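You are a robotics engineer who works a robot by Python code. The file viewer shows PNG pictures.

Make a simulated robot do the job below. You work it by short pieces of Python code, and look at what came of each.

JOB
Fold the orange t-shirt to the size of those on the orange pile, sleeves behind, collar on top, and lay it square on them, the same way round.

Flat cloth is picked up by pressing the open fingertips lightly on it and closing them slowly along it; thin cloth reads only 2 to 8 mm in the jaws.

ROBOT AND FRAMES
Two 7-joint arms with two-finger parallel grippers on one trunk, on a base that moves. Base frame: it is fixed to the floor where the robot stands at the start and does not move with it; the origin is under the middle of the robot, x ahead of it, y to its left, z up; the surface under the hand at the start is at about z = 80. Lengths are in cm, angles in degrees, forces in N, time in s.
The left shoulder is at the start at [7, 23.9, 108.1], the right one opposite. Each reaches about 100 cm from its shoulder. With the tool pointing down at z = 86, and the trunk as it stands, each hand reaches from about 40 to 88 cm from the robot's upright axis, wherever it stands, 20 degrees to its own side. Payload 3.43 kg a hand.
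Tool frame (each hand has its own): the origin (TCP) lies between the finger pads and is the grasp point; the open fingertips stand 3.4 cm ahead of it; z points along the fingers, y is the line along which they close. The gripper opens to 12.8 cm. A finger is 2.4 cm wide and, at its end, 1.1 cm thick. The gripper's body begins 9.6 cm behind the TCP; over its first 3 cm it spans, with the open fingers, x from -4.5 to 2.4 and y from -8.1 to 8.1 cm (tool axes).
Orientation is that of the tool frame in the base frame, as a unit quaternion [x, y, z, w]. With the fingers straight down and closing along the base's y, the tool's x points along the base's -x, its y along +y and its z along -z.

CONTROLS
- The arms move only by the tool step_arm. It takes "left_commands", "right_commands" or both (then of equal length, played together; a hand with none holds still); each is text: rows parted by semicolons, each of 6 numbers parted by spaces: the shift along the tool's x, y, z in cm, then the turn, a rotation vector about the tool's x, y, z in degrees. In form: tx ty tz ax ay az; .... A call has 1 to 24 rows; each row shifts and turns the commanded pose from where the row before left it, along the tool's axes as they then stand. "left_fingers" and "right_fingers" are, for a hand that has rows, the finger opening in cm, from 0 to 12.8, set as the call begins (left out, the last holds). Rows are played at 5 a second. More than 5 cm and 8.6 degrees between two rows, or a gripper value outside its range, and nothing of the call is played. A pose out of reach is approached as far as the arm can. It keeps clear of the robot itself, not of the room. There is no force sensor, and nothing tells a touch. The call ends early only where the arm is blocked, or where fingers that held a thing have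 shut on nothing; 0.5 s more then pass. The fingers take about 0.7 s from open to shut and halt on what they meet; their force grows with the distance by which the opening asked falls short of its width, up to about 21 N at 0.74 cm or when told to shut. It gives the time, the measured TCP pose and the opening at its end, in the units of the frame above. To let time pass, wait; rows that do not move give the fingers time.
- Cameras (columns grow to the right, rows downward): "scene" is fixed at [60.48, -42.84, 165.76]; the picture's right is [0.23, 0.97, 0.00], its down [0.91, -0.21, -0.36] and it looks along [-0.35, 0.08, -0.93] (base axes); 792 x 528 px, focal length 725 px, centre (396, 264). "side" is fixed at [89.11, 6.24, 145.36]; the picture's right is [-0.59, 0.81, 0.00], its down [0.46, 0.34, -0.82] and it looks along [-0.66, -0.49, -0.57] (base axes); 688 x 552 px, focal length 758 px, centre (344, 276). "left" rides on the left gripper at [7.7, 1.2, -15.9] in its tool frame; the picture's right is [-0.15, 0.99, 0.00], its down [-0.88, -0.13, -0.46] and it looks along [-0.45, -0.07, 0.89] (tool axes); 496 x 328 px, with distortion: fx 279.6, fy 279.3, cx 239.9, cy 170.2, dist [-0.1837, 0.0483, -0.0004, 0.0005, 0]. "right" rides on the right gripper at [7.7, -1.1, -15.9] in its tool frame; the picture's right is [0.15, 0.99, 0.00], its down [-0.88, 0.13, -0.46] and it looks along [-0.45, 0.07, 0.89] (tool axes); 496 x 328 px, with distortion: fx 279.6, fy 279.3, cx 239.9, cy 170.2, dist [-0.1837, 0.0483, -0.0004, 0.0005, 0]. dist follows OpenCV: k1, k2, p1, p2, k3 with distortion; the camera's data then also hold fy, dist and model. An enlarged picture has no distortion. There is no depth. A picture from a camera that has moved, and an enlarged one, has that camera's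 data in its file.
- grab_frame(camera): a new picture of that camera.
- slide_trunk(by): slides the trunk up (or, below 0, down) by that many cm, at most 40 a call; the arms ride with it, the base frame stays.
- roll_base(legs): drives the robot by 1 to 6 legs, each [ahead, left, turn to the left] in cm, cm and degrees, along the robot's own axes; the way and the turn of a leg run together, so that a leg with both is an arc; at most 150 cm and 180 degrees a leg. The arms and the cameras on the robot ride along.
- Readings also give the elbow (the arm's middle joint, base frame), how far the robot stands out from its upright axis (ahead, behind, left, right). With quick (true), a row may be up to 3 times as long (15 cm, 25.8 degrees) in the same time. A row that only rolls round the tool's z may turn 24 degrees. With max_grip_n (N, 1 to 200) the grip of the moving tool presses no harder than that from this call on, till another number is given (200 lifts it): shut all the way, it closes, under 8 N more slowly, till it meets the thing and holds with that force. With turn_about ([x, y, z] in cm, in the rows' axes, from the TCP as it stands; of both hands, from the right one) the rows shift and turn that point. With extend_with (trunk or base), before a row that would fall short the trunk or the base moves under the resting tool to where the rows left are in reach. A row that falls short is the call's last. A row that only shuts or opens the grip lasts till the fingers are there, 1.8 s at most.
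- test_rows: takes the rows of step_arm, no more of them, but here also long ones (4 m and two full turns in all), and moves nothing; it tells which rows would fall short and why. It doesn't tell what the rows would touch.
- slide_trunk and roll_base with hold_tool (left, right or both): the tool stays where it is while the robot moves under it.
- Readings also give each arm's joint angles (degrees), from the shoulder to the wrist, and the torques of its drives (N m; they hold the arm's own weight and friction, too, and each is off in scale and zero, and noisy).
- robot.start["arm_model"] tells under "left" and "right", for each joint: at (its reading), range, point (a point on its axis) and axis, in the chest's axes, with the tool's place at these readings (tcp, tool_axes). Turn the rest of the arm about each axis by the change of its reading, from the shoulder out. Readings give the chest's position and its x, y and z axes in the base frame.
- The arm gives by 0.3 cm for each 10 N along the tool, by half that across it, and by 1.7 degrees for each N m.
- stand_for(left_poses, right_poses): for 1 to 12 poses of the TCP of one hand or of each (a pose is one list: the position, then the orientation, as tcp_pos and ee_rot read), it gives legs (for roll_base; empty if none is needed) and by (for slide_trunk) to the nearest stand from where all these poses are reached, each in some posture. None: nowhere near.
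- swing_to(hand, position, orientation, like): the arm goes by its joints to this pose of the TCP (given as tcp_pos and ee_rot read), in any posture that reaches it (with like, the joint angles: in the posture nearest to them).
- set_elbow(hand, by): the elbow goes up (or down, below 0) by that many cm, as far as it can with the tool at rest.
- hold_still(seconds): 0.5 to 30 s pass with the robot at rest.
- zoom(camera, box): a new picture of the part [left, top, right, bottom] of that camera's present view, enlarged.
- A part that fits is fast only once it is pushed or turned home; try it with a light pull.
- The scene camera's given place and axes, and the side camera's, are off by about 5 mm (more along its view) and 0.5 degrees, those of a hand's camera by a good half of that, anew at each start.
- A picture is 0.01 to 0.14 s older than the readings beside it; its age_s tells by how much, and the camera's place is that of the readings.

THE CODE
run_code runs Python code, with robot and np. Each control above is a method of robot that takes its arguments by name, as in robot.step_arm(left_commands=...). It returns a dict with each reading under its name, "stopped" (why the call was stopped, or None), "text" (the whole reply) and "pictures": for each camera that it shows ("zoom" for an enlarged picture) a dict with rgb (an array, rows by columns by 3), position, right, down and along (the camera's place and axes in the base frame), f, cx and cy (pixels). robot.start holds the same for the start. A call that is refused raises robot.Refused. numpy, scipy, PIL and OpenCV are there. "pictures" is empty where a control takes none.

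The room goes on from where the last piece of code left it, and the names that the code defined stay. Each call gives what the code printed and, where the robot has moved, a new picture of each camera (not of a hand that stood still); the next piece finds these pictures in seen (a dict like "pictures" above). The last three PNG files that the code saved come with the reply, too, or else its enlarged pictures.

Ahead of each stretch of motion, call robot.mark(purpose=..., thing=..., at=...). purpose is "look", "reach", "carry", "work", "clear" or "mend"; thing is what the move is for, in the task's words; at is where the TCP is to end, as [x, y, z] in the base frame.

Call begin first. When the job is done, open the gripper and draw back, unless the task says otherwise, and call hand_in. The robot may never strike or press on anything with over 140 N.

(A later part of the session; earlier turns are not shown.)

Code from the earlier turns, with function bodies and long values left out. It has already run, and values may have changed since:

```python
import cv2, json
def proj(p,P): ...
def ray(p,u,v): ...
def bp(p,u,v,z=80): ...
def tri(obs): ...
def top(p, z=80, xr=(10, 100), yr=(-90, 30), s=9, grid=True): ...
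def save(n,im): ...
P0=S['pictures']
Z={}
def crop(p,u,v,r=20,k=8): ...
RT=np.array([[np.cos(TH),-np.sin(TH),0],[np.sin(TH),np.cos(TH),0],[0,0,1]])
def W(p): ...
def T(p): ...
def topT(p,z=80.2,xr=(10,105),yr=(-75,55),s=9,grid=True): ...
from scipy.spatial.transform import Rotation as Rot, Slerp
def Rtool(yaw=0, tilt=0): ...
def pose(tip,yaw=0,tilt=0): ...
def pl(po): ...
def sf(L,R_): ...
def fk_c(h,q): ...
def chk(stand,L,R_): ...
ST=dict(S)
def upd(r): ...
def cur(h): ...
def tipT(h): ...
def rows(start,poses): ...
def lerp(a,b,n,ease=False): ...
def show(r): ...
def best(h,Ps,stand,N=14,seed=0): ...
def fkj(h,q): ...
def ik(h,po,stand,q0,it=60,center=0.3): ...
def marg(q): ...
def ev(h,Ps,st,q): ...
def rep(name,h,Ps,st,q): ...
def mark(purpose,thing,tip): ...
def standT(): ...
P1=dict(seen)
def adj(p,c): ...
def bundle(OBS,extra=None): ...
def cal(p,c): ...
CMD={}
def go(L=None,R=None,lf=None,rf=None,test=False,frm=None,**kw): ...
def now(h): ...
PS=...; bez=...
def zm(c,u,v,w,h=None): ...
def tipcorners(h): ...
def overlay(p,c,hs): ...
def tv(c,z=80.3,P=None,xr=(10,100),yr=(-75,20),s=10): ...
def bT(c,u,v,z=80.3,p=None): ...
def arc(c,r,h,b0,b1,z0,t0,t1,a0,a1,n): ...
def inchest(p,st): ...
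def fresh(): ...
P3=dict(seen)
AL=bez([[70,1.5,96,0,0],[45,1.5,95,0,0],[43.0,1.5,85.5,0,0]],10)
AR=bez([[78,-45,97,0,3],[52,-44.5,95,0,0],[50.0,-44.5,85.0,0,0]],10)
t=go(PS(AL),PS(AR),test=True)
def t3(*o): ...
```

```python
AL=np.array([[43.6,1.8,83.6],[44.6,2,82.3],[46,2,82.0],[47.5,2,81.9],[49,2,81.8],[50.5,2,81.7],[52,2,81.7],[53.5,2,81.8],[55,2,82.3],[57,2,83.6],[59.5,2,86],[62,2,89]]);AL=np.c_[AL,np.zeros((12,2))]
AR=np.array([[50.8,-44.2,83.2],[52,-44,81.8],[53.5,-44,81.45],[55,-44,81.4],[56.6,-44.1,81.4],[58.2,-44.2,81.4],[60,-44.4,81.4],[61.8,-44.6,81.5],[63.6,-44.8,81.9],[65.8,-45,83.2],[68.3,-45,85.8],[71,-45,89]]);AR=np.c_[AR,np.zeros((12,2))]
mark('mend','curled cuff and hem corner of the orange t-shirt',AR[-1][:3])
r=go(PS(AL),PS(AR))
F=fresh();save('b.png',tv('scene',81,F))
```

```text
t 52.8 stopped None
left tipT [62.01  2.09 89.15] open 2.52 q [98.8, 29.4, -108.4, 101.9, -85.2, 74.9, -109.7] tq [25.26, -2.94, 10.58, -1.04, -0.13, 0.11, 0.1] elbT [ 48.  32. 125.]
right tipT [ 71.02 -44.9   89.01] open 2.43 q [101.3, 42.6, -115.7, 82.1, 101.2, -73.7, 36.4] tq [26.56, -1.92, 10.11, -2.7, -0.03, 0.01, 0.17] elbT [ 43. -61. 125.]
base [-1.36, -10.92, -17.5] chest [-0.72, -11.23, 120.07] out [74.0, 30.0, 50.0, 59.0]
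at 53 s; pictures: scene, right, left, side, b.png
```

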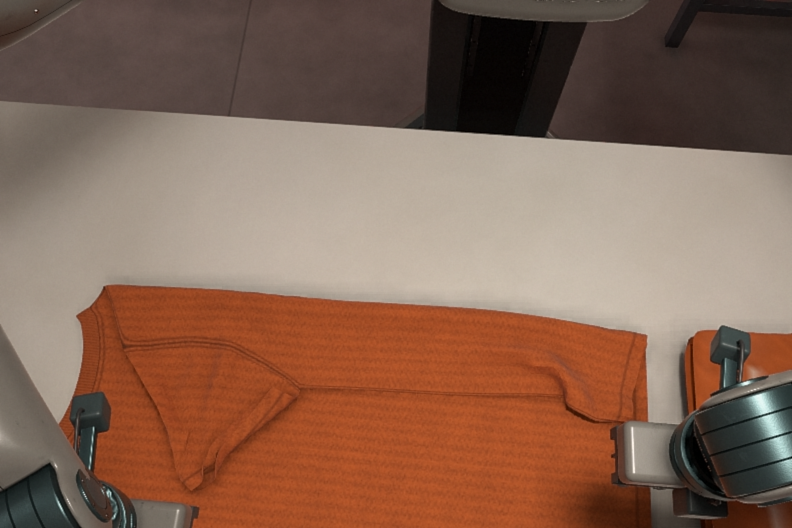

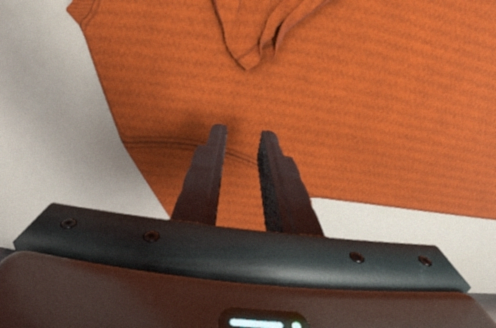

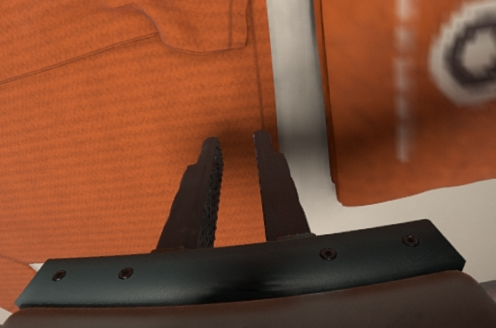

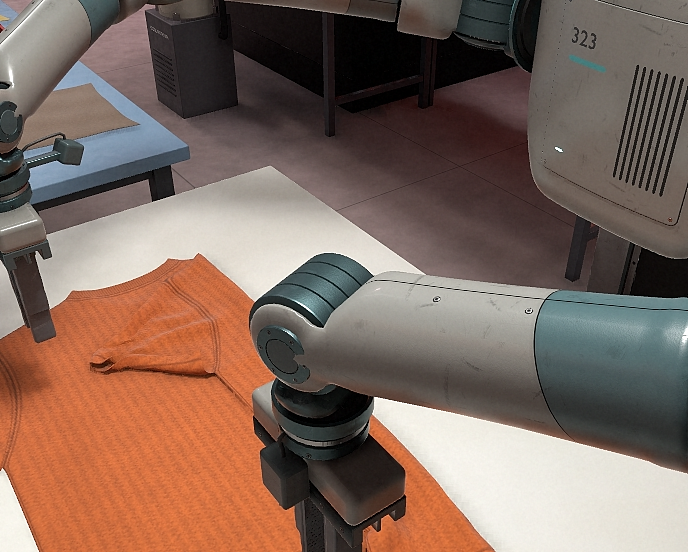

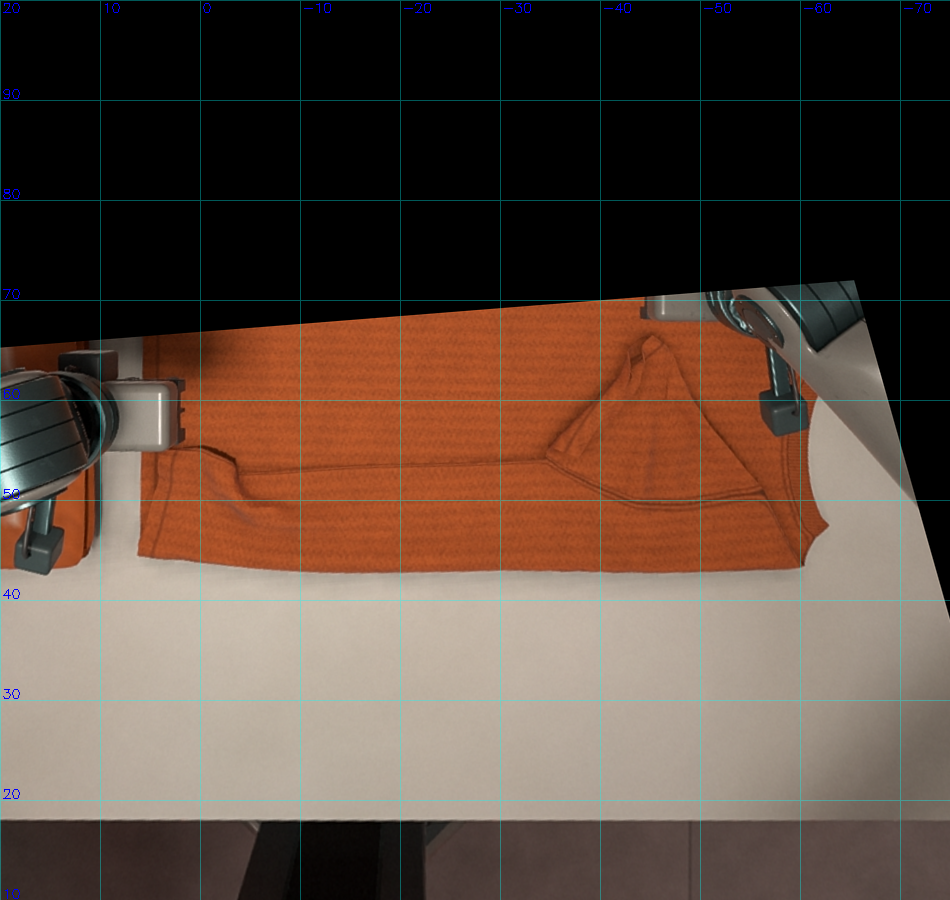

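```python
P4=dict(seen)
ims=[]
for P,c in((P0,'left'),(P1,'left'),(P3,'left'),(P4,'left'),(P1,'scene'),(P0,'right')):
    ims.append(topT(cal(P[c],c),85.0,(38,78),(5,50),10))
save('a.png',np.vstack([np.hstack(ims[:3]),np.hstack(ims[3:])]))
save('c.png',np.hstack([tv('left',80.3,P4,xr=(45,100),yr=(-30,25)),tv('right',80.3,P4,xr=(45,100),yr=(-70,-15))]))
for u,v in[(216,185),(316,150),(311,117),(145,63)]: print(bT('right',u,v,80.4,P3['right']))
for u,v in[(268,173),(214,178),(160,186),(60,197),(274,120),(265,10)]: print(bT('left',u,v,80.3,P3['left']))
```

```text
[ 92.91 -46.72  80.4 ]
[ 84.95 -33.2   80.4 ]
[ 80.25 -35.18  80.4 ]
[ 76.1  -57.49  80.4 ]
[80.75  4.16 80.3 ]
[80.44 -3.56 80.3 ]
[ 80.61 -11.74  80.3 ]
[ 80.34 -29.21  80.3 ]
[73.12  5.73 80.3 ]
[59.76  6.11 80.3 ]
at 53 s; pictures: a.png, c.png
```

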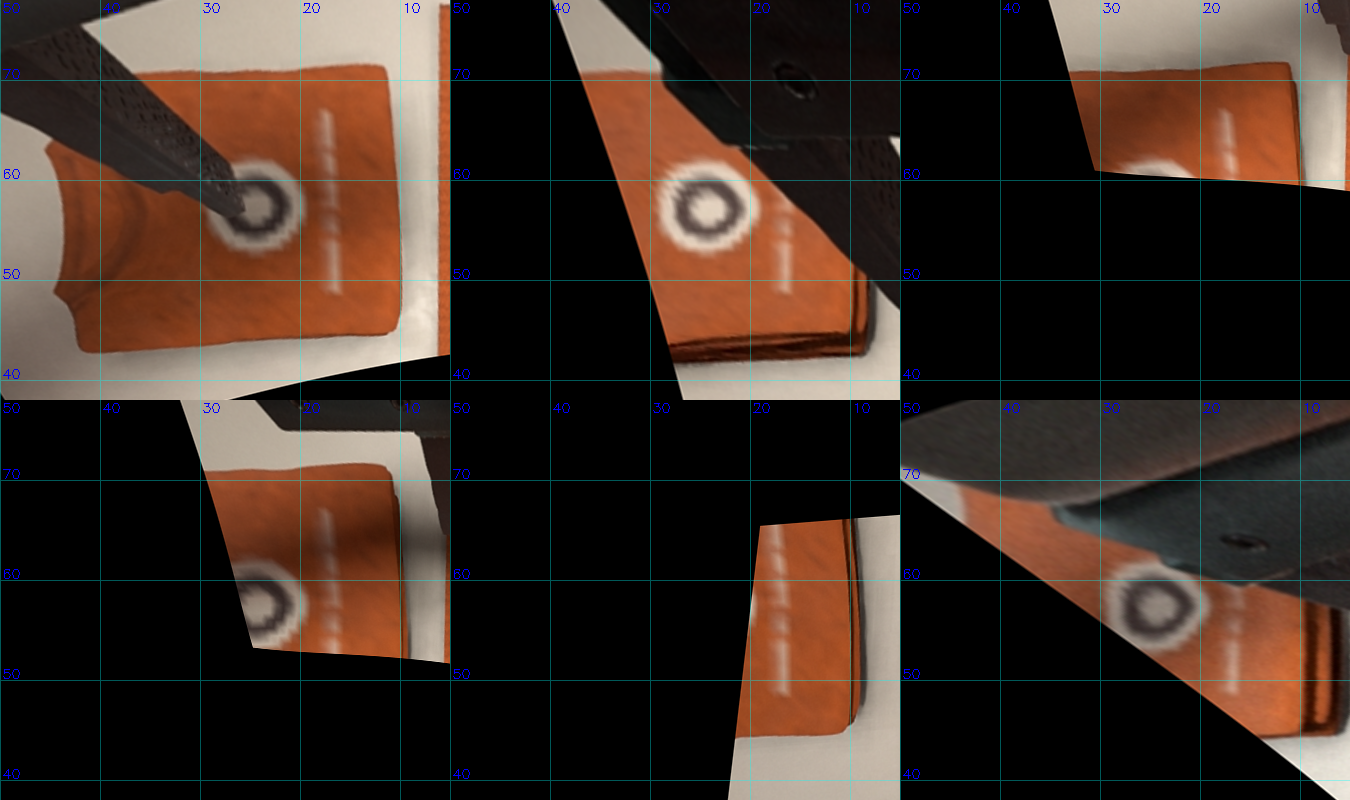

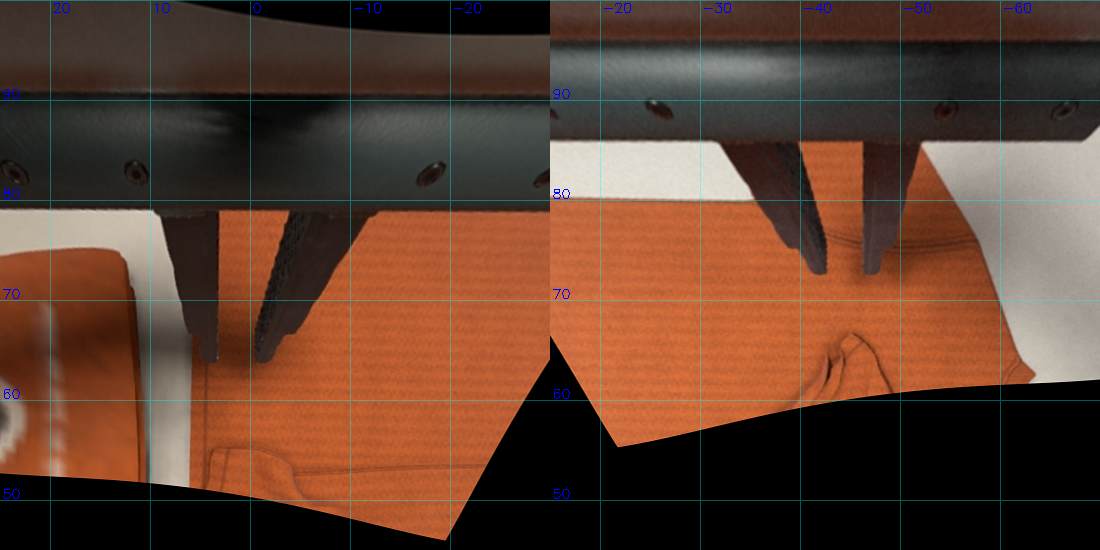

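```python
def Rt2(yaw,lean):
    R0=np.array([[-1,0,0],[0,1,0],[0,0,-1.]])
    return Rot.from_euler('z',yaw,degrees=True).as_matrix()@Rot.from_euler('x',lean,degrees=True).as_matrix()@R0
def pose2(tip,yaw=0,lean=0):
    R=Rt2(yaw,lean);return W(np.asarray(tip,float)-3.4*R[:,2]),RT@R
def PS2(A): return [pose2(a[:3],a[3],a[4]) for a in A]
print(Rt2(-90,50).round(2))
def rep(name,h,Ps,st,q):
    o=ev(h,Ps,st,q)
    print(name,h,st,'err',[float(round(x[1],1)) for x in o],'marg',[int(marg(x[0])) for x in o],'q',o[-1][0].round(0),'el',o[-1][2].round(0));return o[-1][0]
qL=np.array(ST['left_joint angles']);qR=np.array(ST['right_joint angles'])
for sg in(1,-1):
    y0,y1,ym=(-59.5,-120.5,-90) if sg==1 else (120.5,59.5,90)
    q=rep('pick%d'%sg,'right',[pose2((80,-43,88),y0/2),pose2((89,-42.5,84),y0),pose2((89,-42.5,80),y0),pose2((71,-42,97),ym,15*sg)],(11,-12,0,120),qR)
    for st in[(-8,-12,0,120),(-12,-20,0,120),(-12,-28,0,120)]:
        rep('rel','right',[pose2((71,-42,97),ym,15*sg),pose2((53,-42,83.3),y1,50*sg),pose2((46,-38,90),y1,40*sg)],st,q)
    q=rep('pick%d'%sg,'left',[pose2((70,3,88),ym/2),pose2((79,3.9,80),ym),pose2((71,3.9,88),ym,15*sg)],(11,-12,0,120),qL)
    for st in[(-8,-12,0,120),(-12,-20,0,120),(-12,-28,0,120)]:
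        rep('rel','left',[pose2((71,3.9,88),ym,15*sg),pose2((63,3.9,82.5),ym,50*sg),pose2((56,3.9,90),ym,40*sg)],st,q)
```

```text
[[-0.    0.64  0.77]
 [ 1.    0.    0.  ]
 [ 0.    0.77 -0.64]]
pick1 right (11, -12, 0, 120) err [0.0, 0.0, 0.0, 0.0] marg [33, 32, 34, 21] q [ 91.  56. -87. 117.  80. -86. 150.] el [ 45. -70. 121.]
rel right (-8, -12, 0, 120) err [0.0, 0.0, 0.0] marg [34, 17, 2] q [  17.  -18.   -1.  139.  -40. -112.   91.] el [ 14. -22.  82.]
rel right (-12, -20, 0, 120) err [0.0, 0.0, 0.0] marg [33, 16, 3] q [  19.  -19.  -13.  129.  -44. -111.  104.] el [ 11. -29.  83.]
rel right (-12, -28, 0, 120) err [0.0, 0.0, 0.0] marg [33, 12, 1] q [  19.  -22.  -23.  122.  -49. -113.  113.] el [ 11. -35.  84.]
pick1 left (11, -12, 0, 120) err [0.0, 56.0, 1.6] marg [17, 1, 1] q [ 121.   19. -146.  117. -102.   38. -171.] el [ 55.  24. 139.]
rel left (-8, -12, 0, 120) err [37.7, 0.0, 0.0] marg [1, 3, 15] q [ 107.   31. -130.  126. -140.   66. -156.] el [ 36.  32. 129.]
rel left (-12, -20, 0, 120) err [39.4, 0.0, 0.0] marg [1, 1, 6] q [ 111.   39. -136.  120. -141.   55. -165.] el [ 28.  30. 130.]
rel left (-12, -28, 0, 120) err [16.8, 0.0, 0.0] marg [1, 1, 1] q [ 116.   47. -143.  119. -142.   46. -171.] el [ 24.  26. 131.]
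pick-1 right (11, -12, 0, 120) err [0.0, 0.0, 0.0, 0.0] marg [32, 32, 34, 27] q [ 95.  56. -92. 117.  81. -83. -29.] el [ 44. -70. 123.]
rel right (-8, -12, 0, 120) err [0.0, 0.0, 0.0] marg [35, 14, 4] q [  96.   40. -117.  139.   46.  -99.   44.] el [ 34. -61. 122.]
rel right (-12, -20, 0, 120) err [0.0, 0.0, 0.0] marg [35, 15, 15] q [  99.   26. -118.  129.   53.  -95.   48.] el [ 35. -60. 125.]
rel right (-12, -28, 0, 120) err [0.0, 0.0, 0.0] marg [35, 15, 21] q [ 101.   13. -119.  122.   60.  -93.   54.] el [ 37. -58. 127.]
pick-1 left (11, -12, 0, 120) err [0.0, 0.0, 0.0] marg [35, 37, 28] q [  90.   38. -100.  116. -109.   79.   -9.] el [ 54.  36. 119.]
rel left (-8, -12, 0, 120) err [0.0, 0.0, 0.0] marg [41, 1, 18] q [  87.   39. -103.  126. -141.   81.    5.] el [ 34.  37. 117.]
rel left (-12, -20, 0, 120) err [0.0, 0.0, 0.0] marg [43, 3, 23] q [  80.   49.  -93.  120. -140.   74.  -11.] el [ 25.  35. 115.]
rel left (-12, -28, 0, 120) err [0.0, 0.0, 0.0] marg [44, 5, 25] q [  71.   59.  -81.  119. -138.   69.  -23.] el [ 19.  31. 112.]
at 53 s; pictures: none, as the robot has not moved
```

```python
mark('reach','far hem corner and far sleeve cuff of the orange t-shirt',(88.45,-42.8,82))
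r=upd(robot.roll_base(legs=[[9.5,0,0]]));show(r);print(standT());CMD.clear()
if not r['stopped']:
    AL=bez([[*tipT('left'),0,0],[78,3.5,89,60,0],[79.0,3.7,82,90,0]],18,ease=False)
    AR=bez([[*tipT('right'),0,0],[87.5,-43,89,80,0],[88.45,-42.8,82,120.5,0]],18,ease=False)
    t=go(PS2(AL),PS2(AR),test=True)
    if 'every row' in t['text']:
        r=go(PS2(AL),PS2(AR),4.2,4.2)
        Z['c']=zm('left',240,135,180,120);Z['d']=zm('right',240,135,180,120)
        def ov2(p,c,z):
            im=p['rgb'].copy();q=cal(p,c);C=np.array(tipcorners(c));C[:,2]=z
            uv=proj(q,C)-.5
            for k in(0,4): cv2.polylines(im,[np.round(uv[k:k+4]).astype(np.int32)],True,(0,255,255),1)
            return im
        save('c.png',cv2.resize(np.hstack([ov2(Z['c'],'left',80.3),ov2(Z['d'],'right',80.3)]),None,fx=1.5,fy=1.5))
```

```text
t 54.8 stopped None
left tipT [71.53  2.12 89.17] open 2.52 q [98.8, 29.4, -108.4, 102.0, -85.4, 74.9, -109.5] tq [25.28, -2.15, 10.39, -1.57, -0.09, 0.03, 0.03] elbT [ 57.  32. 125.]
right tipT [ 80.57 -44.88  89.01] open 2.43 q [101.3, 42.7, -115.8, 82.2, 101.1, -73.6, 36.5] tq [26.72, -1.49, 9.84, -2.83, 0.05, 0.04, 0.14] elbT [ 52. -61. 125.]
base [7.89, -14.31, -18.0] chest [8.37, -14.15, 120.08] out [74.0, 30.0, 50.0, 59.0]
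(np.float64(11.925869103074257), np.float64(-11.171474662565313), 0.0, 120.08)
every row is in reach
t 58.9 stopped None
left tipT [79.03  3.69 81.94] open 4.2 q [92.7, 24.8, -112.1, 84.0, -85.4, 69.4, -32.3] tq [27.07, -2.28, 10.16, -1.14, -0.14, -0.02, 0.13] elbT [ 59.  29. 121.]
right tipT [ 88.54 -42.79  82.01] open 4.23 q [88.7, 31.1, -107.7, 57.8, 98.9, -73.4, -94.6] tq [30.4, 1.64, 8.39, -1.99, -0.08, 0.06, 0.23] elbT [ 57. -54. 118.]
base [7.89, -14.31, -18.0] chest [8.46, -14.15, 120.13] out [84.0, 30.0, 48.0, 52.0]
at 59 s; pictures: scene, right, left, side, c.png
```

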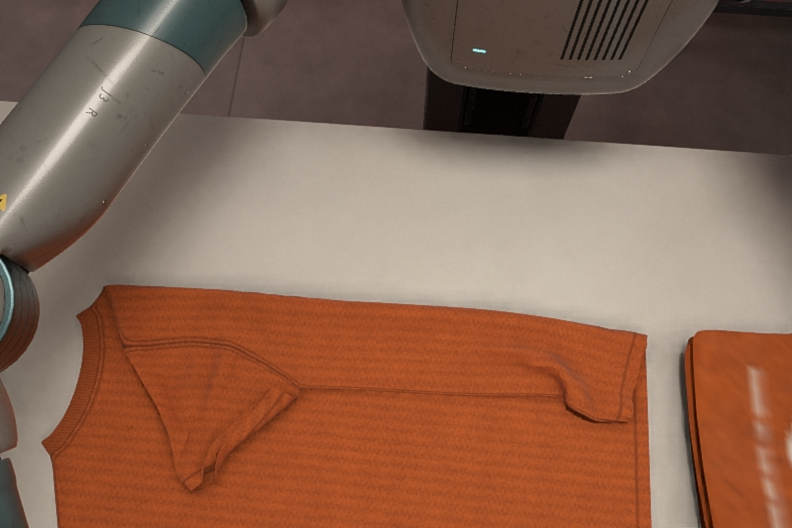

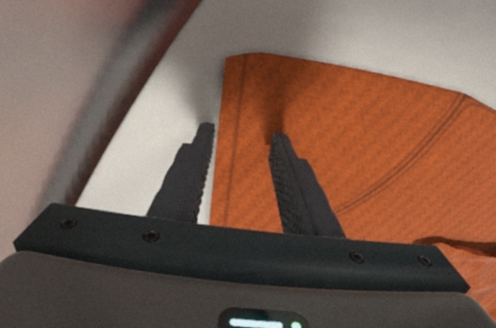

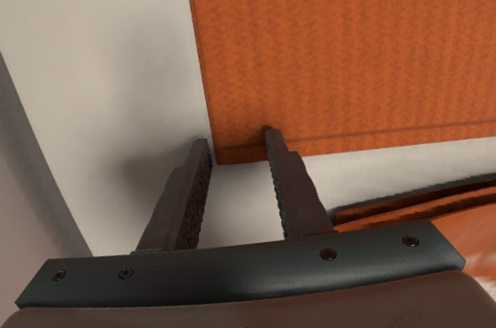

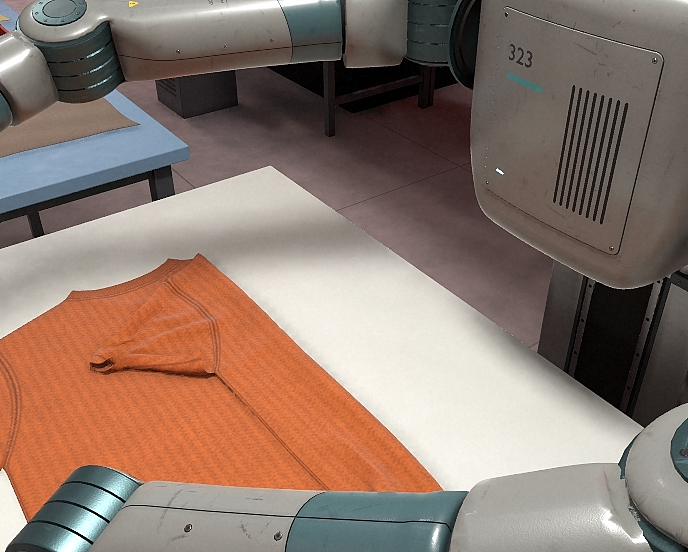

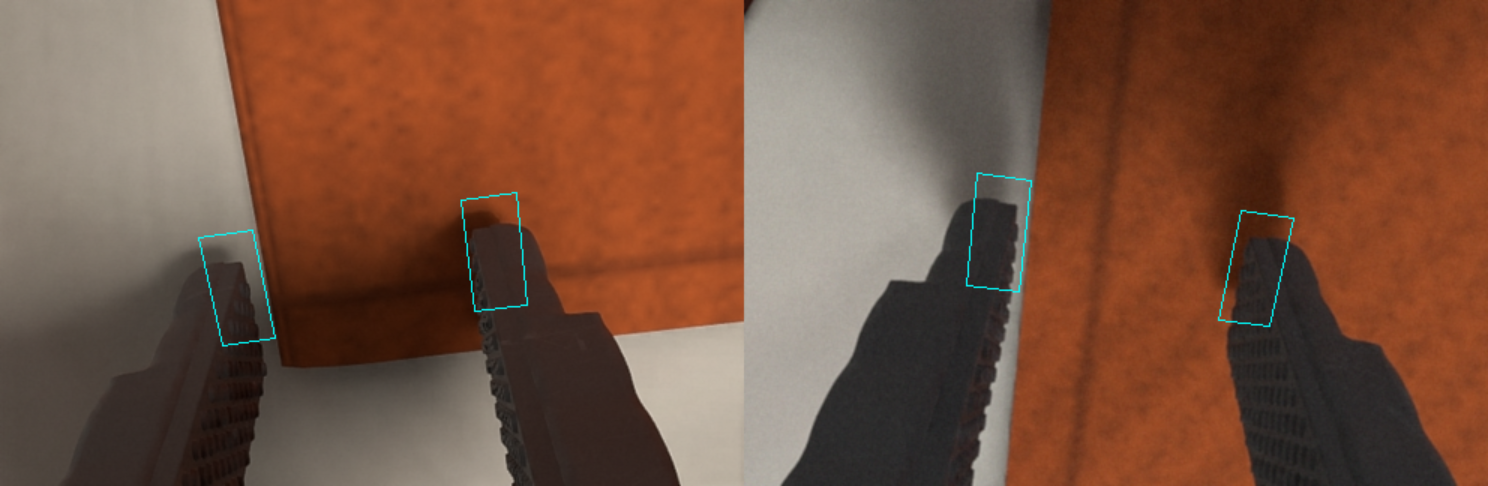

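```python
mark('reach','far hem corner and far sleeve cuff of the orange t-shirt',(88.45,-42.8,79.95))
r=go([pose2((79.0,3.7,z),90) for z in(81.0,80.3,79.95)],[pose2((88.45,-42.8,z),120.5) for z in(81.0,80.3,79.95)])
mark('work','pinch far hem corner and sleeve cuff of the orange t-shirt',(88.45,-42.8,79.95))
r=go([CMD['left']]*3,[CMD['right']]*3,0,0,max_grip_n=7)
Z['c']=zm('left',240,135,150,100);Z['d']=zm('right',240,135,150,100)
save('c.png',cv2.resize(np.hstack([Z['c']['rgb'],Z['d']['rgb']]),None,fx=1.5,fy=1.5))
F=fresh();save('b.png',tv('scene',80.8,F))
```

```text
t 60.0 stopped None
left tipT [79.07  3.72 80.23] open 4.2 q [91.1, 24.4, -112.4, 82.7, -86.2, 68.3, -32.9] tq [22.92, -2.14, 8.13, -1.22, -0.06, 0.05, 0.09] elbT [ 59.  28. 120.]
right tipT [ 88.49 -42.78  80.22] open 4.23 q [86.8, 30.5, -107.4, 56.3, 98.3, -72.4, -95.0] tq [26.77, 1.61, 7.04, -2.17, -0.18, 0.03, 0.15] elbT [ 57. -54. 117.]
base [7.89, -14.3, -18.0] chest [8.33, -14.08, 120.16] out [84.0, 30.0, 47.0, 51.0]
t 63.5 stopped None
left tipT [79.05  3.67 80.24] open 0.63 q [90.9, 24.2, -112.2, 82.3, -85.9, 68.7, -33.1] tq [23.37, -2.16, 7.56, -1.53, -0.45, -0.23, 0.12] elbT [ 59.  28. 120.]
right tipT [ 88.52 -42.75  80.22] open 0.45 q [86.6, 30.1, -107.0, 55.4, 98.3, -73.0, -95.7] tq [26.95, 0.93, 7.18, -2.34, -0.06, 0.17, 0.15] elbT [ 57. -53. 117.]
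base [7.89, -14.31, -18.0] chest [8.29, -14.07, 120.14] out [84.0, 30.0, 47.0, 51.0]
at 64 s; pictures: scene, right, left, side, c.png, b.png
```

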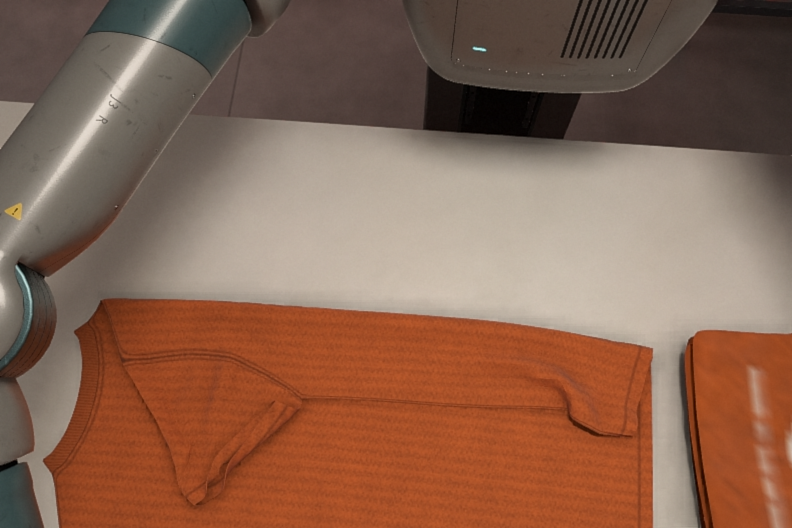

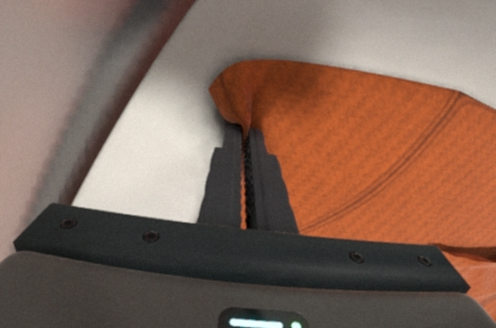

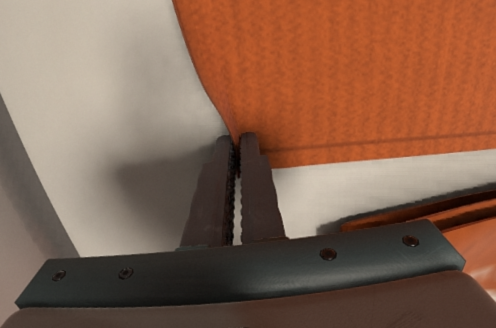

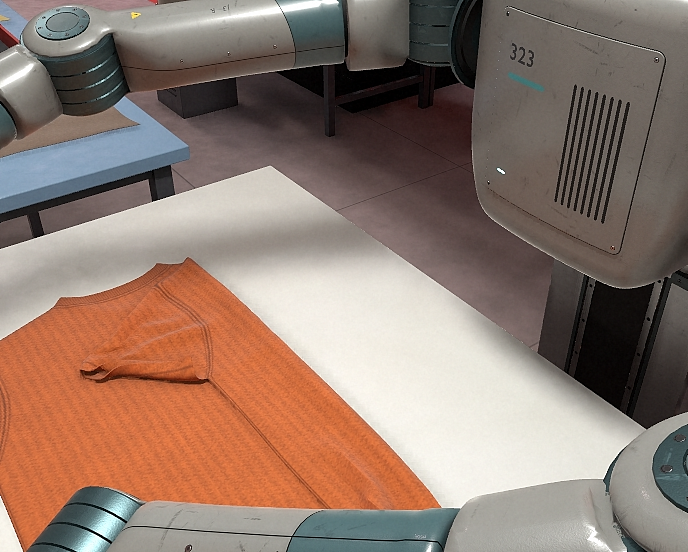

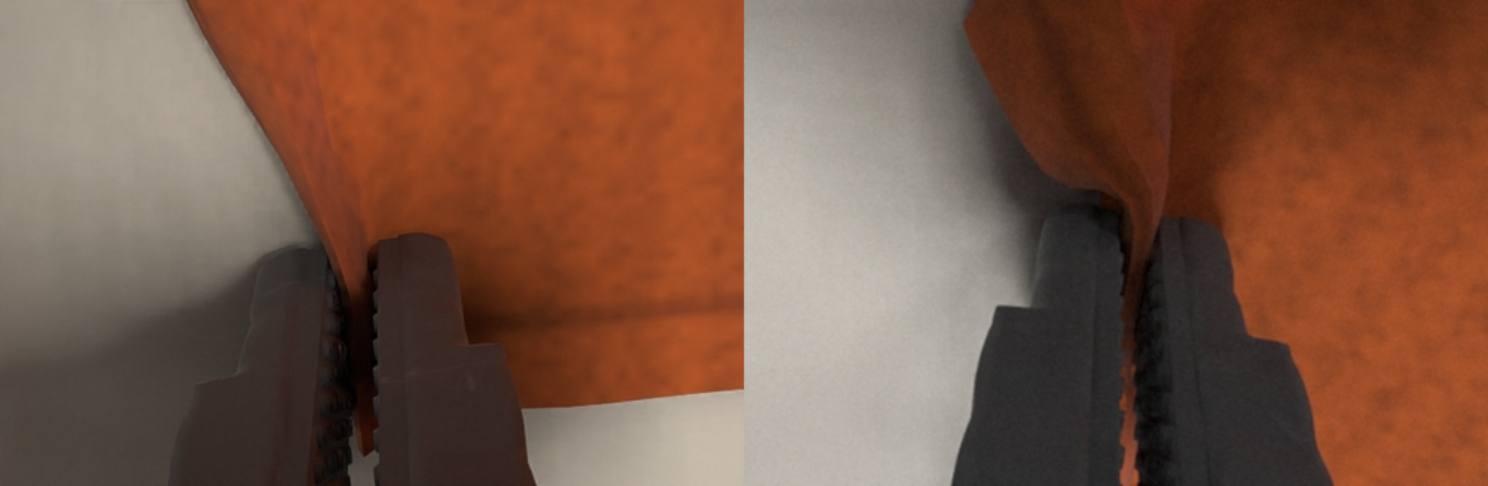

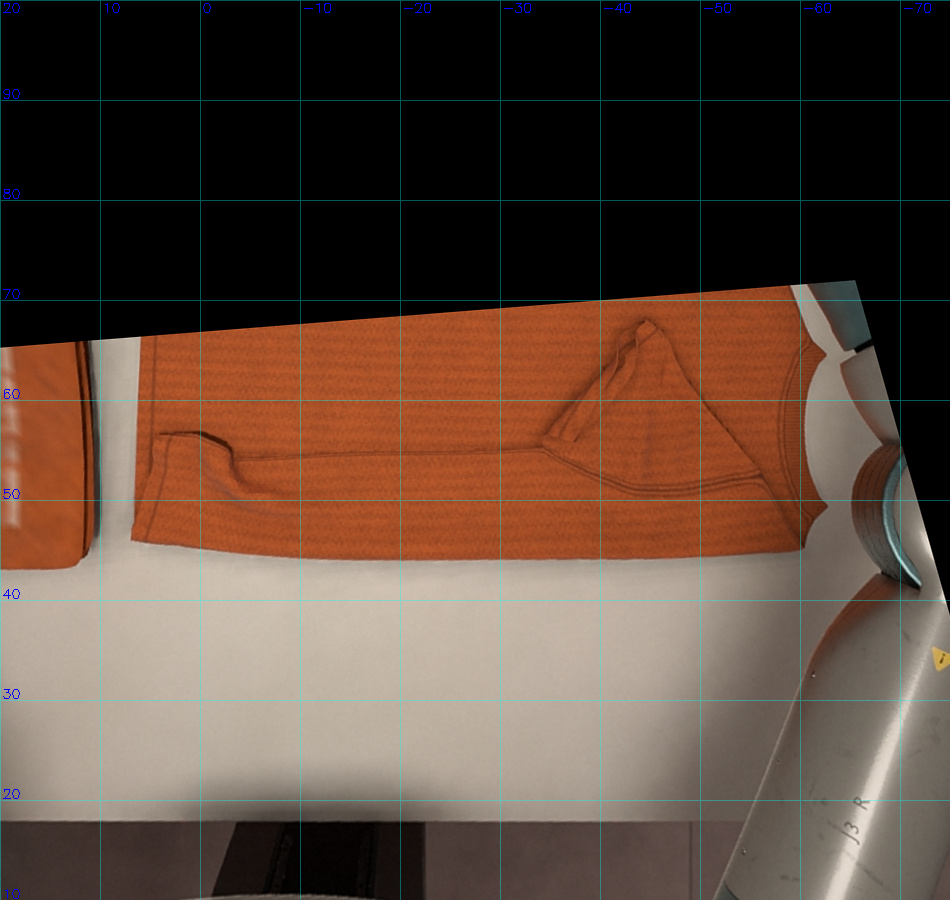

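```python
AL=bez([[79.0,3.7,79.95,90,0],[77.5,3.7,83,90,-3],[74,3.7,86.8,90,-12],[71.8,3.7,87.3,90,-18]],9)
AR=bez([[88.45,-42.8,79.95,120.5,0],[84.5,-42.8,86,113,-3],[76,-42.8,94.5,98,-12],[72.0,-42.8,96,90,-18]],9)
t=go(PS2(AL),PS2(AR),test=True)
qL=np.array(ST['left_joint angles']);qR=np.array(ST['right_joint angles'])
for st in[(-9,-33,0,120),(-6,-33,0,120)]:
    q=rep('R','right',[pose2((72,-42.8,96),90,-18),pose2((58,-42.8,83.3),59.5,-50),pose2((51,-39,88),59.5,-45),pose2((66,-59,86),0,0),pose2((66,-59,80),0,0),pose2((66,-28,110),0,-15)],st,qR)
    q=rep('L','left',[pose2((71.8,3.7,87.3),90,-18),pose2((66,3.7,82.5),90,-48),pose2((59,3.7,88),90,-40),pose2((48,-59,86),0,0),pose2((48,-59,80),0,0),pose2((48,-28,110),0,-15)],st,qL)
if 'every row' in t['text']:
    mark('work','fold the far side and sleeve of the orange t-shirt',AR[-1][:3])
    r=go(PS2(AL),PS2(AR),0,0,max_grip_n=15)
```

```text
every row is in reach
R right (-9, -33, 0, 120) err [0.0, 0.0, 0.0, 0.0, 0.0, 1.3] marg [38, 17, 19, 32, 35, 1] q [ 104.  -22.  -96.   12.   90. -107.   31.] el [ 36. -38. 129.]
L left (-9, -33, 0, 120) err [0.0, 0.0, 0.0, 0.0, 0.0, 0.0] marg [48, 11, 25, 1, 1, 32] q [ 107.   30.  -89.  102.  -69.   82. -107.] el [ 35.  10. 131.]
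R right (-6, -33, 0, 120) err [0.0, 0.0, 0.0, 0.0, 0.0, 0.0] marg [38, 15, 18, 33, 35, 7] q [ 107.  -16. -104.   29.  103. -106.   42.] el [ 40. -42. 131.]
L left (-6, -33, 0, 120) err [0.0, 0.0, 0.0, 0.0, 0.0, 0.0] marg [48, 9, 22, 3, 2, 33] q [ 107.   32.  -88.  108.  -69.   81. -103.] el [ 38.  11. 132.]
t 66.5 stopped None
left tipT [71.86  3.64 87.29] open 0.42 q [100.7, 33.3, -115.5, 117.5, -110.4, 67.0, -0.4] tq [23.19, -2.45, 10.07, -0.84, -0.35, 0.0, 0.09] elbT [ 56.  34. 126.]
right tipT [ 71.9  -42.81  95.96] open 0.39 q [107.2, 58.9, -109.2, 119.5, 79.2, -72.8, -27.5] tq [19.44, -2.94, 10.34, -1.51, -0.42, 0.09, 0.25] elbT [ 43. -70. 126.]
base [7.89, -14.3, -18.0] chest [8.33, -14.14, 119.97] out [62.0, 30.0, 53.0, 67.0]
at 66 s; pictures: scene, right, left, side
```

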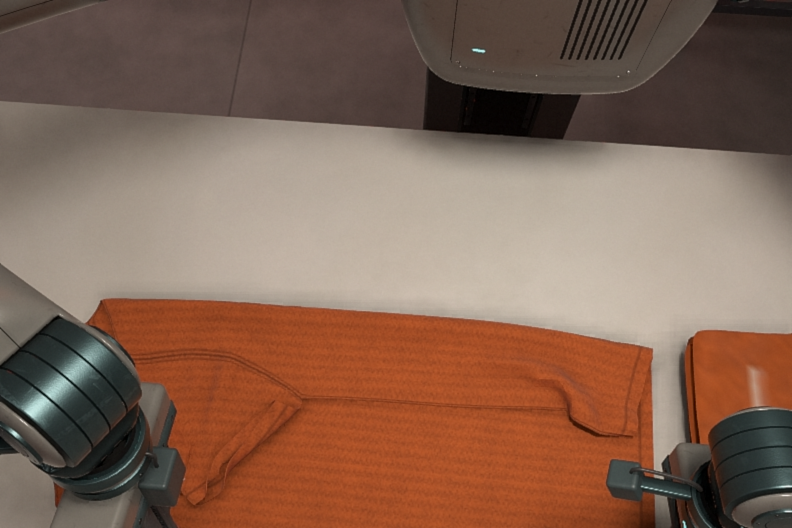

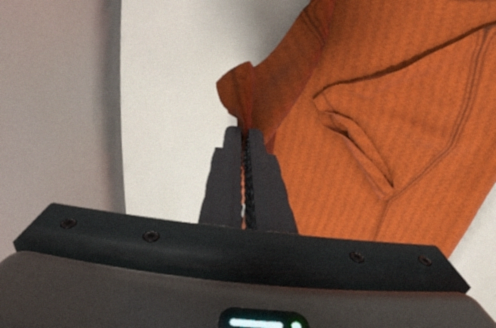

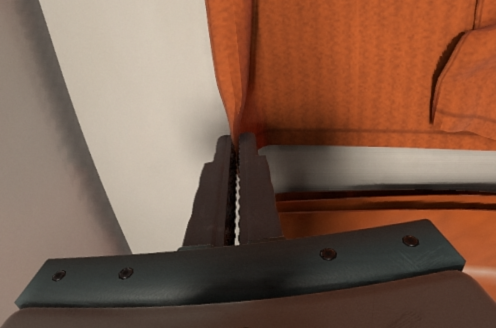

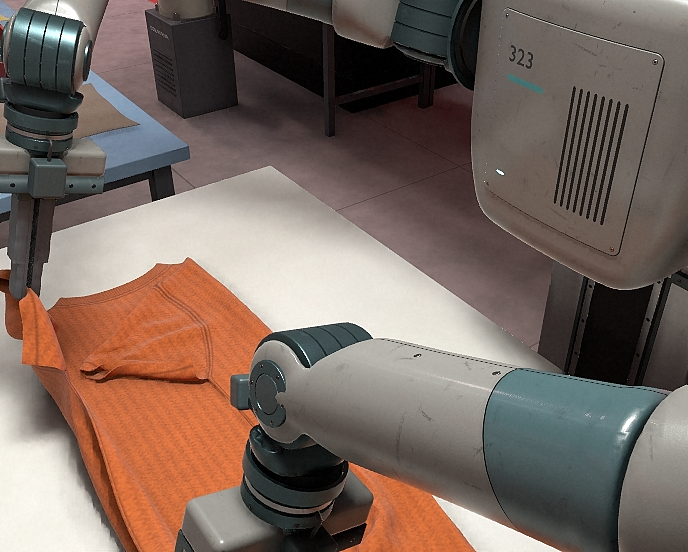

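```python
mark('work','fold the far side and sleeve of the orange t-shirt',(72,-42.8,96))
r=upd(robot.roll_base(legs=[[-18,-24,0]],hold_tool='both'));show(r);print(standT());CMD.clear()
AL=bez([[*tipT('left'),90,-18],[69.5,3.7,86,90,-33],[66.6,3.7,82.8,90,-47]],9)
AR=bez([[*tipT('right'),90,-18],[69,-42.8,93.6,82,-27],[59.2,-42.8,83.8,62,-50]],9)
print((AR[:,0]-AR[:,2]+80.5).round(1),(AL[:,0]-AL[:,2]+80.5).round(1))
t=go(PS2(AL),PS2(AR),test=True)
```

```text
t 73.2 stopped None
left tipT [72.09  4.15 87.14] open 0.42 q [97.7, 44.1, -115.5, 77.0, -90.6, 56.3, -55.5] tq [25.4, -3.86, 10.27, -2.47, -0.23, -0.32, 0.08] elbT [ 34.  17. 123.]
right tipT [ 72.27 -42.36  96.01] open 0.39 q [99.8, 18.5, -104.0, 77.7, 85.3, -72.0, -28.9] tq [30.19, 0.6, 10.2, -2.74, -0.27, 0.08, 0.17] elbT [ 43. -69. 126.]
base [-16.11, -31.17, -17.6] chest [-15.61, -31.44, 120.09] out [80.0, 30.0, 60.0, 43.0]
(np.float64(-5.689460762847812), np.float64(-34.622695392300336), 0.3999999999999986, 120.09)
[56.5 56.3 56.2 56.1 56.  55.9 55.9 55.9 55.9] [65.2 65.  64.7 64.5 64.4 64.3 64.2 64.3 64.3]
every row is in reach
at 73 s; pictures: scene, right, left, side
```

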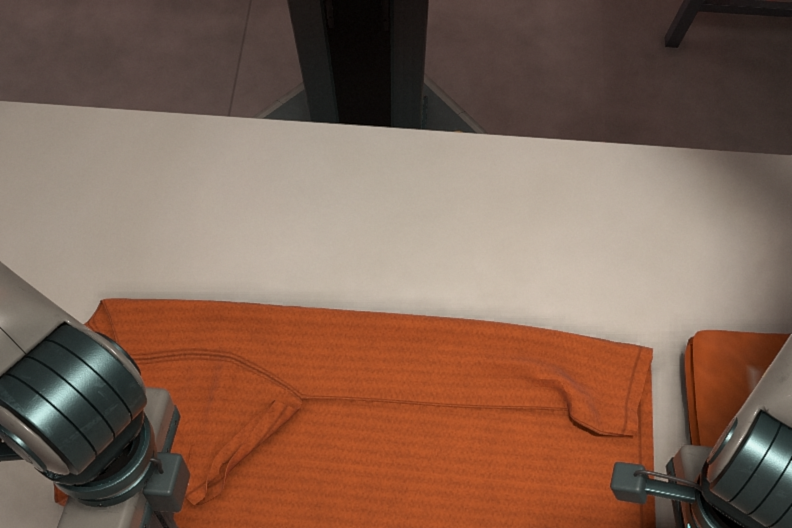

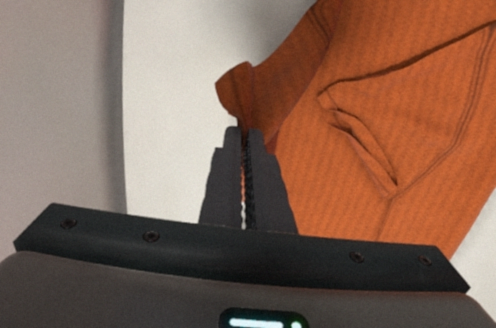

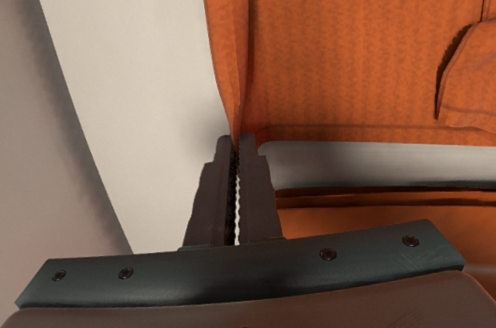

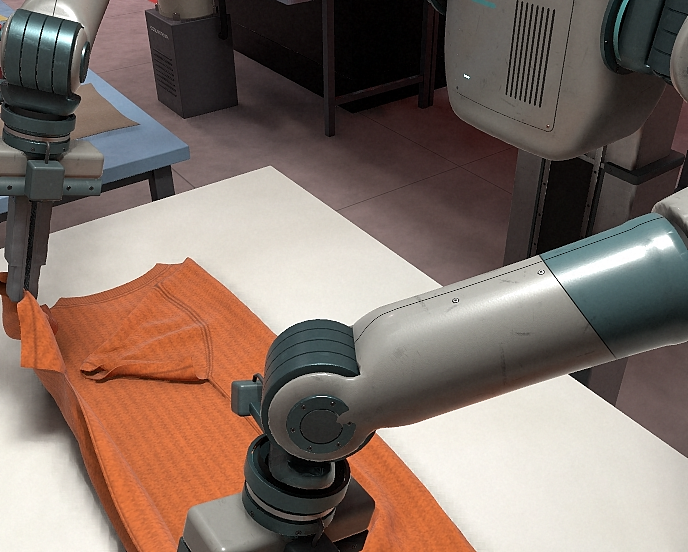

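```python
mark('work','fold the far side and sleeve of the orange t-shirt',AR[-1][:3])
r=go(PS2(AL),PS2(AR))
F=fresh()
save('b.png',tv('side',81,F))
save('c.png',np.hstack([tv('left',80.8,F,xr=(40,85),yr=(-30,20)),tv('right',80.8,F,xr=(40,85),yr=(-70,-20))]))
```

```text
t 76.4 stopped None
left tipT [66.5   3.47 82.88] open 0.42 q [84.9, 59.6, -113.3, 107.6, -155.5, 44.4, -6.2] tq [19.01, -0.43, 10.42, 0.51, -0.61, -0.12, 0.08] elbT [ 25.  25. 117.]
right tipT [ 59.26 -42.98  83.8 ] open 0.36 q [88.6, 9.8, -119.5, 109.1, 42.0, -98.7, 47.7] tq [25.5, 1.09, 8.77, 0.2, -0.64, -0.6, 0.22] elbT [ 44. -63. 118.]
base [-16.11, -31.16, -17.6] chest [-15.71, -31.35, 120.12] out [74.0, 30.0, 68.0, 36.0]
at 76 s; pictures: scene, right, left, side, b.png, c.png
```

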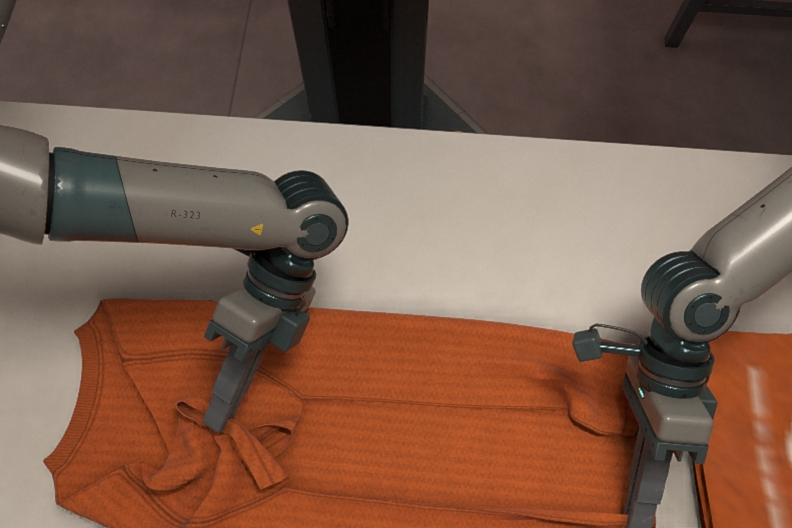

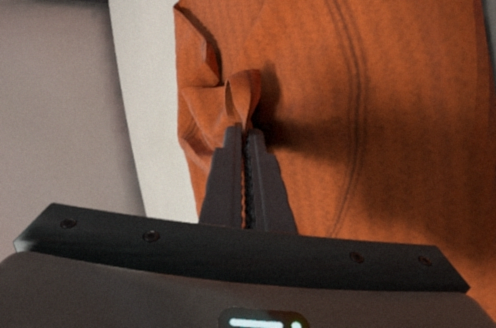

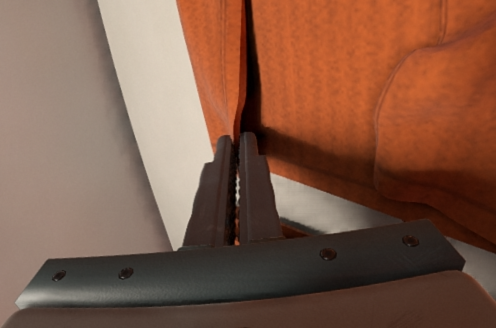

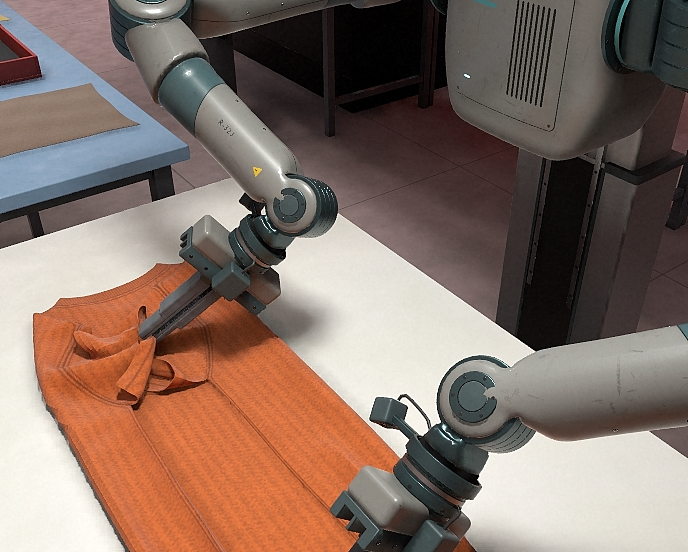

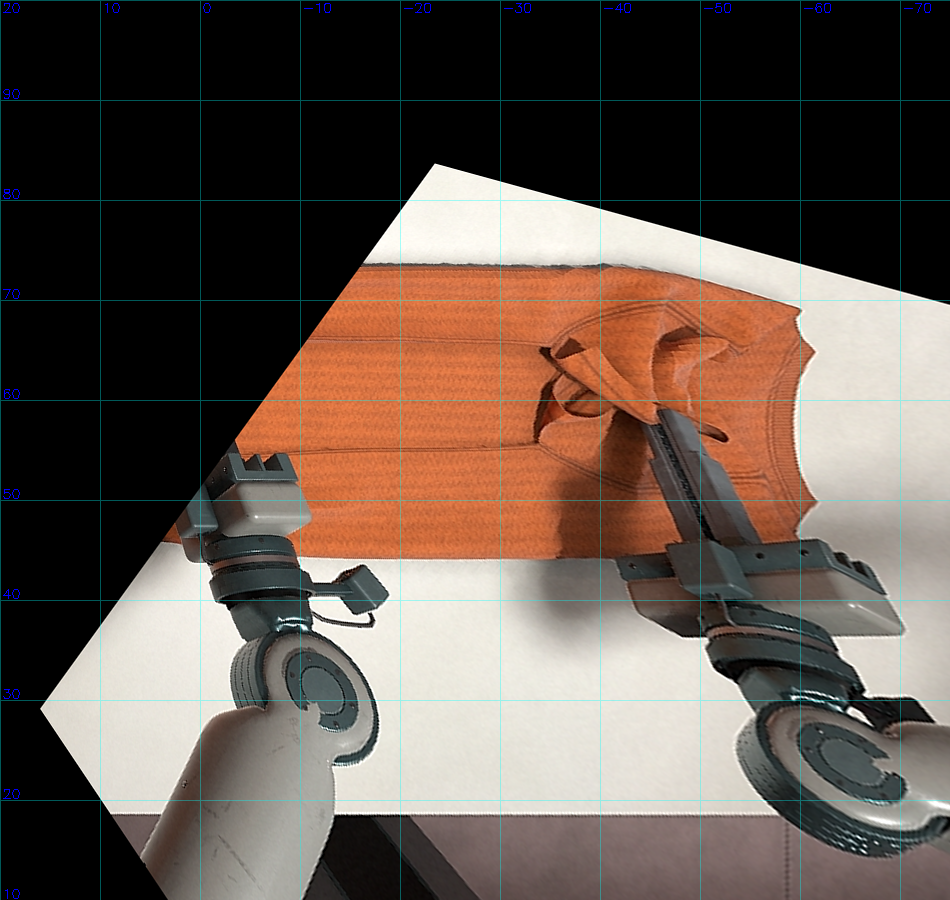

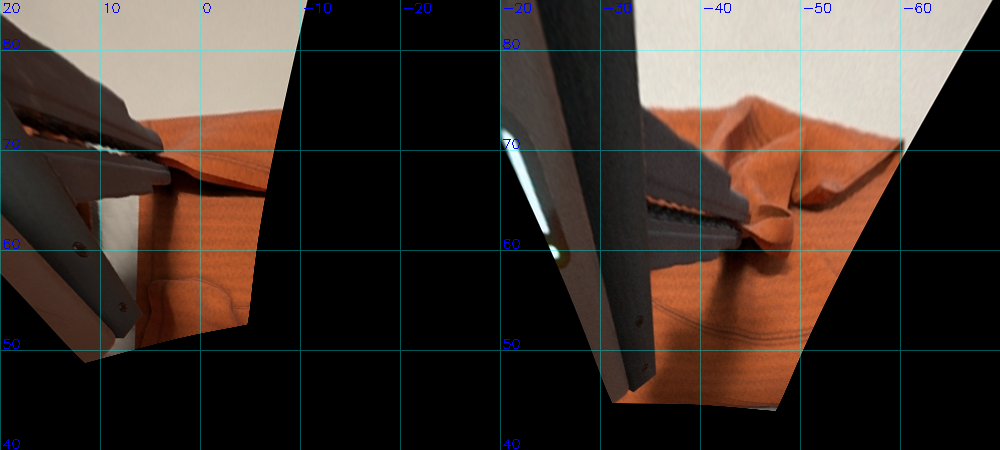

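```python
Z['a']=zm('scene',200,450,230,154);Z['b']=zm('side',125,355,200,160)
save('a.png',np.hstack([Z['a']['rgb'],Z['b']['rgb'][:528]]))
for u,v in[(34,313),(35,360),(42,395),(70,450),(100,505),(125,548)]: print(bT('side',u,v,80.6))
```

```text
[ 68.89 -60.46  80.6 ]
[ 71.91 -50.35  80.6 ]
[ 73.24 -43.33  80.6 ]
[ 73.52 -32.59  80.6 ]
[ 73.59 -23.29  80.6 ]
[ 73.52 -16.82  80.6 ]
at 76 s; pictures: a.png
```

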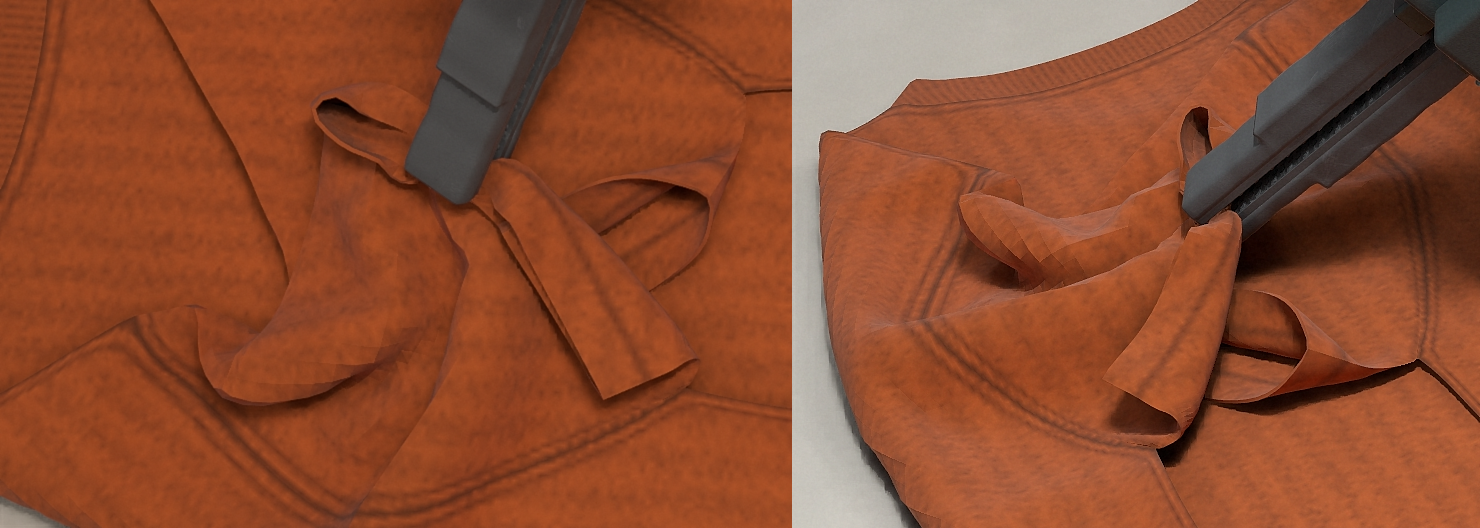

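```python
AL=bez([[66.6,3.7,82.8,90,-47],[62.8,3.8,82.8,90,-47]],5)
AR=bez([[59.2,-42.8,83.8,62,-50],[54.6,-42.8,83.6,62,-52]],5)
t=go(PS2(AL),PS2(AR),test=True)
if 'every row' in t['text']:
    mark('work','set the width of the far fold of the orange t-shirt',AR[-1][:3])
    r=go(PS2(AL),PS2(AR))
    F=fresh()
    save('b.png',tv('side',80.7,F))
    Z['a']=zm('scene',200,440,260,174);Z['b']=zm('side',140,345,200,160)
    save('a.png',np.hstack([Z['a']['rgb'],Z['b']['rgb'][:528]]))
    save('c.png',np.hstack([tv('left',80.8,F,xr=(40,85),yr=(-30,20)),tv('right',80.8,F,xr=(40,85),yr=(-70,-20))]))
```

```text
every row is in reach
t 77.9 stopped None
left tipT [62.73  3.62 82.9 ] open 0.42 q [83.3, 63.5, -112.4, 114.1, -158.7, 47.6, -4.8] tq [17.56, 0.29, 10.22, 0.98, -0.59, -0.08, 0.06] elbT [ 22.  26. 116.]
right tipT [ 54.62 -42.92  83.53] open 0.36 q [87.1, 8.1, -120.8, 115.5, 41.4, -105.7, 54.0] tq [24.5, 1.39, 8.75, 0.8, -0.44, -0.78, 0.12] elbT [ 44. -62. 116.]
base [-16.11, -31.16, -17.6] chest [-15.73, -31.33, 120.07] out [70.0, 30.0, 69.0, 35.0]
at 78 s; pictures: scene, right, left, side, b.png, a.png, c.png
```

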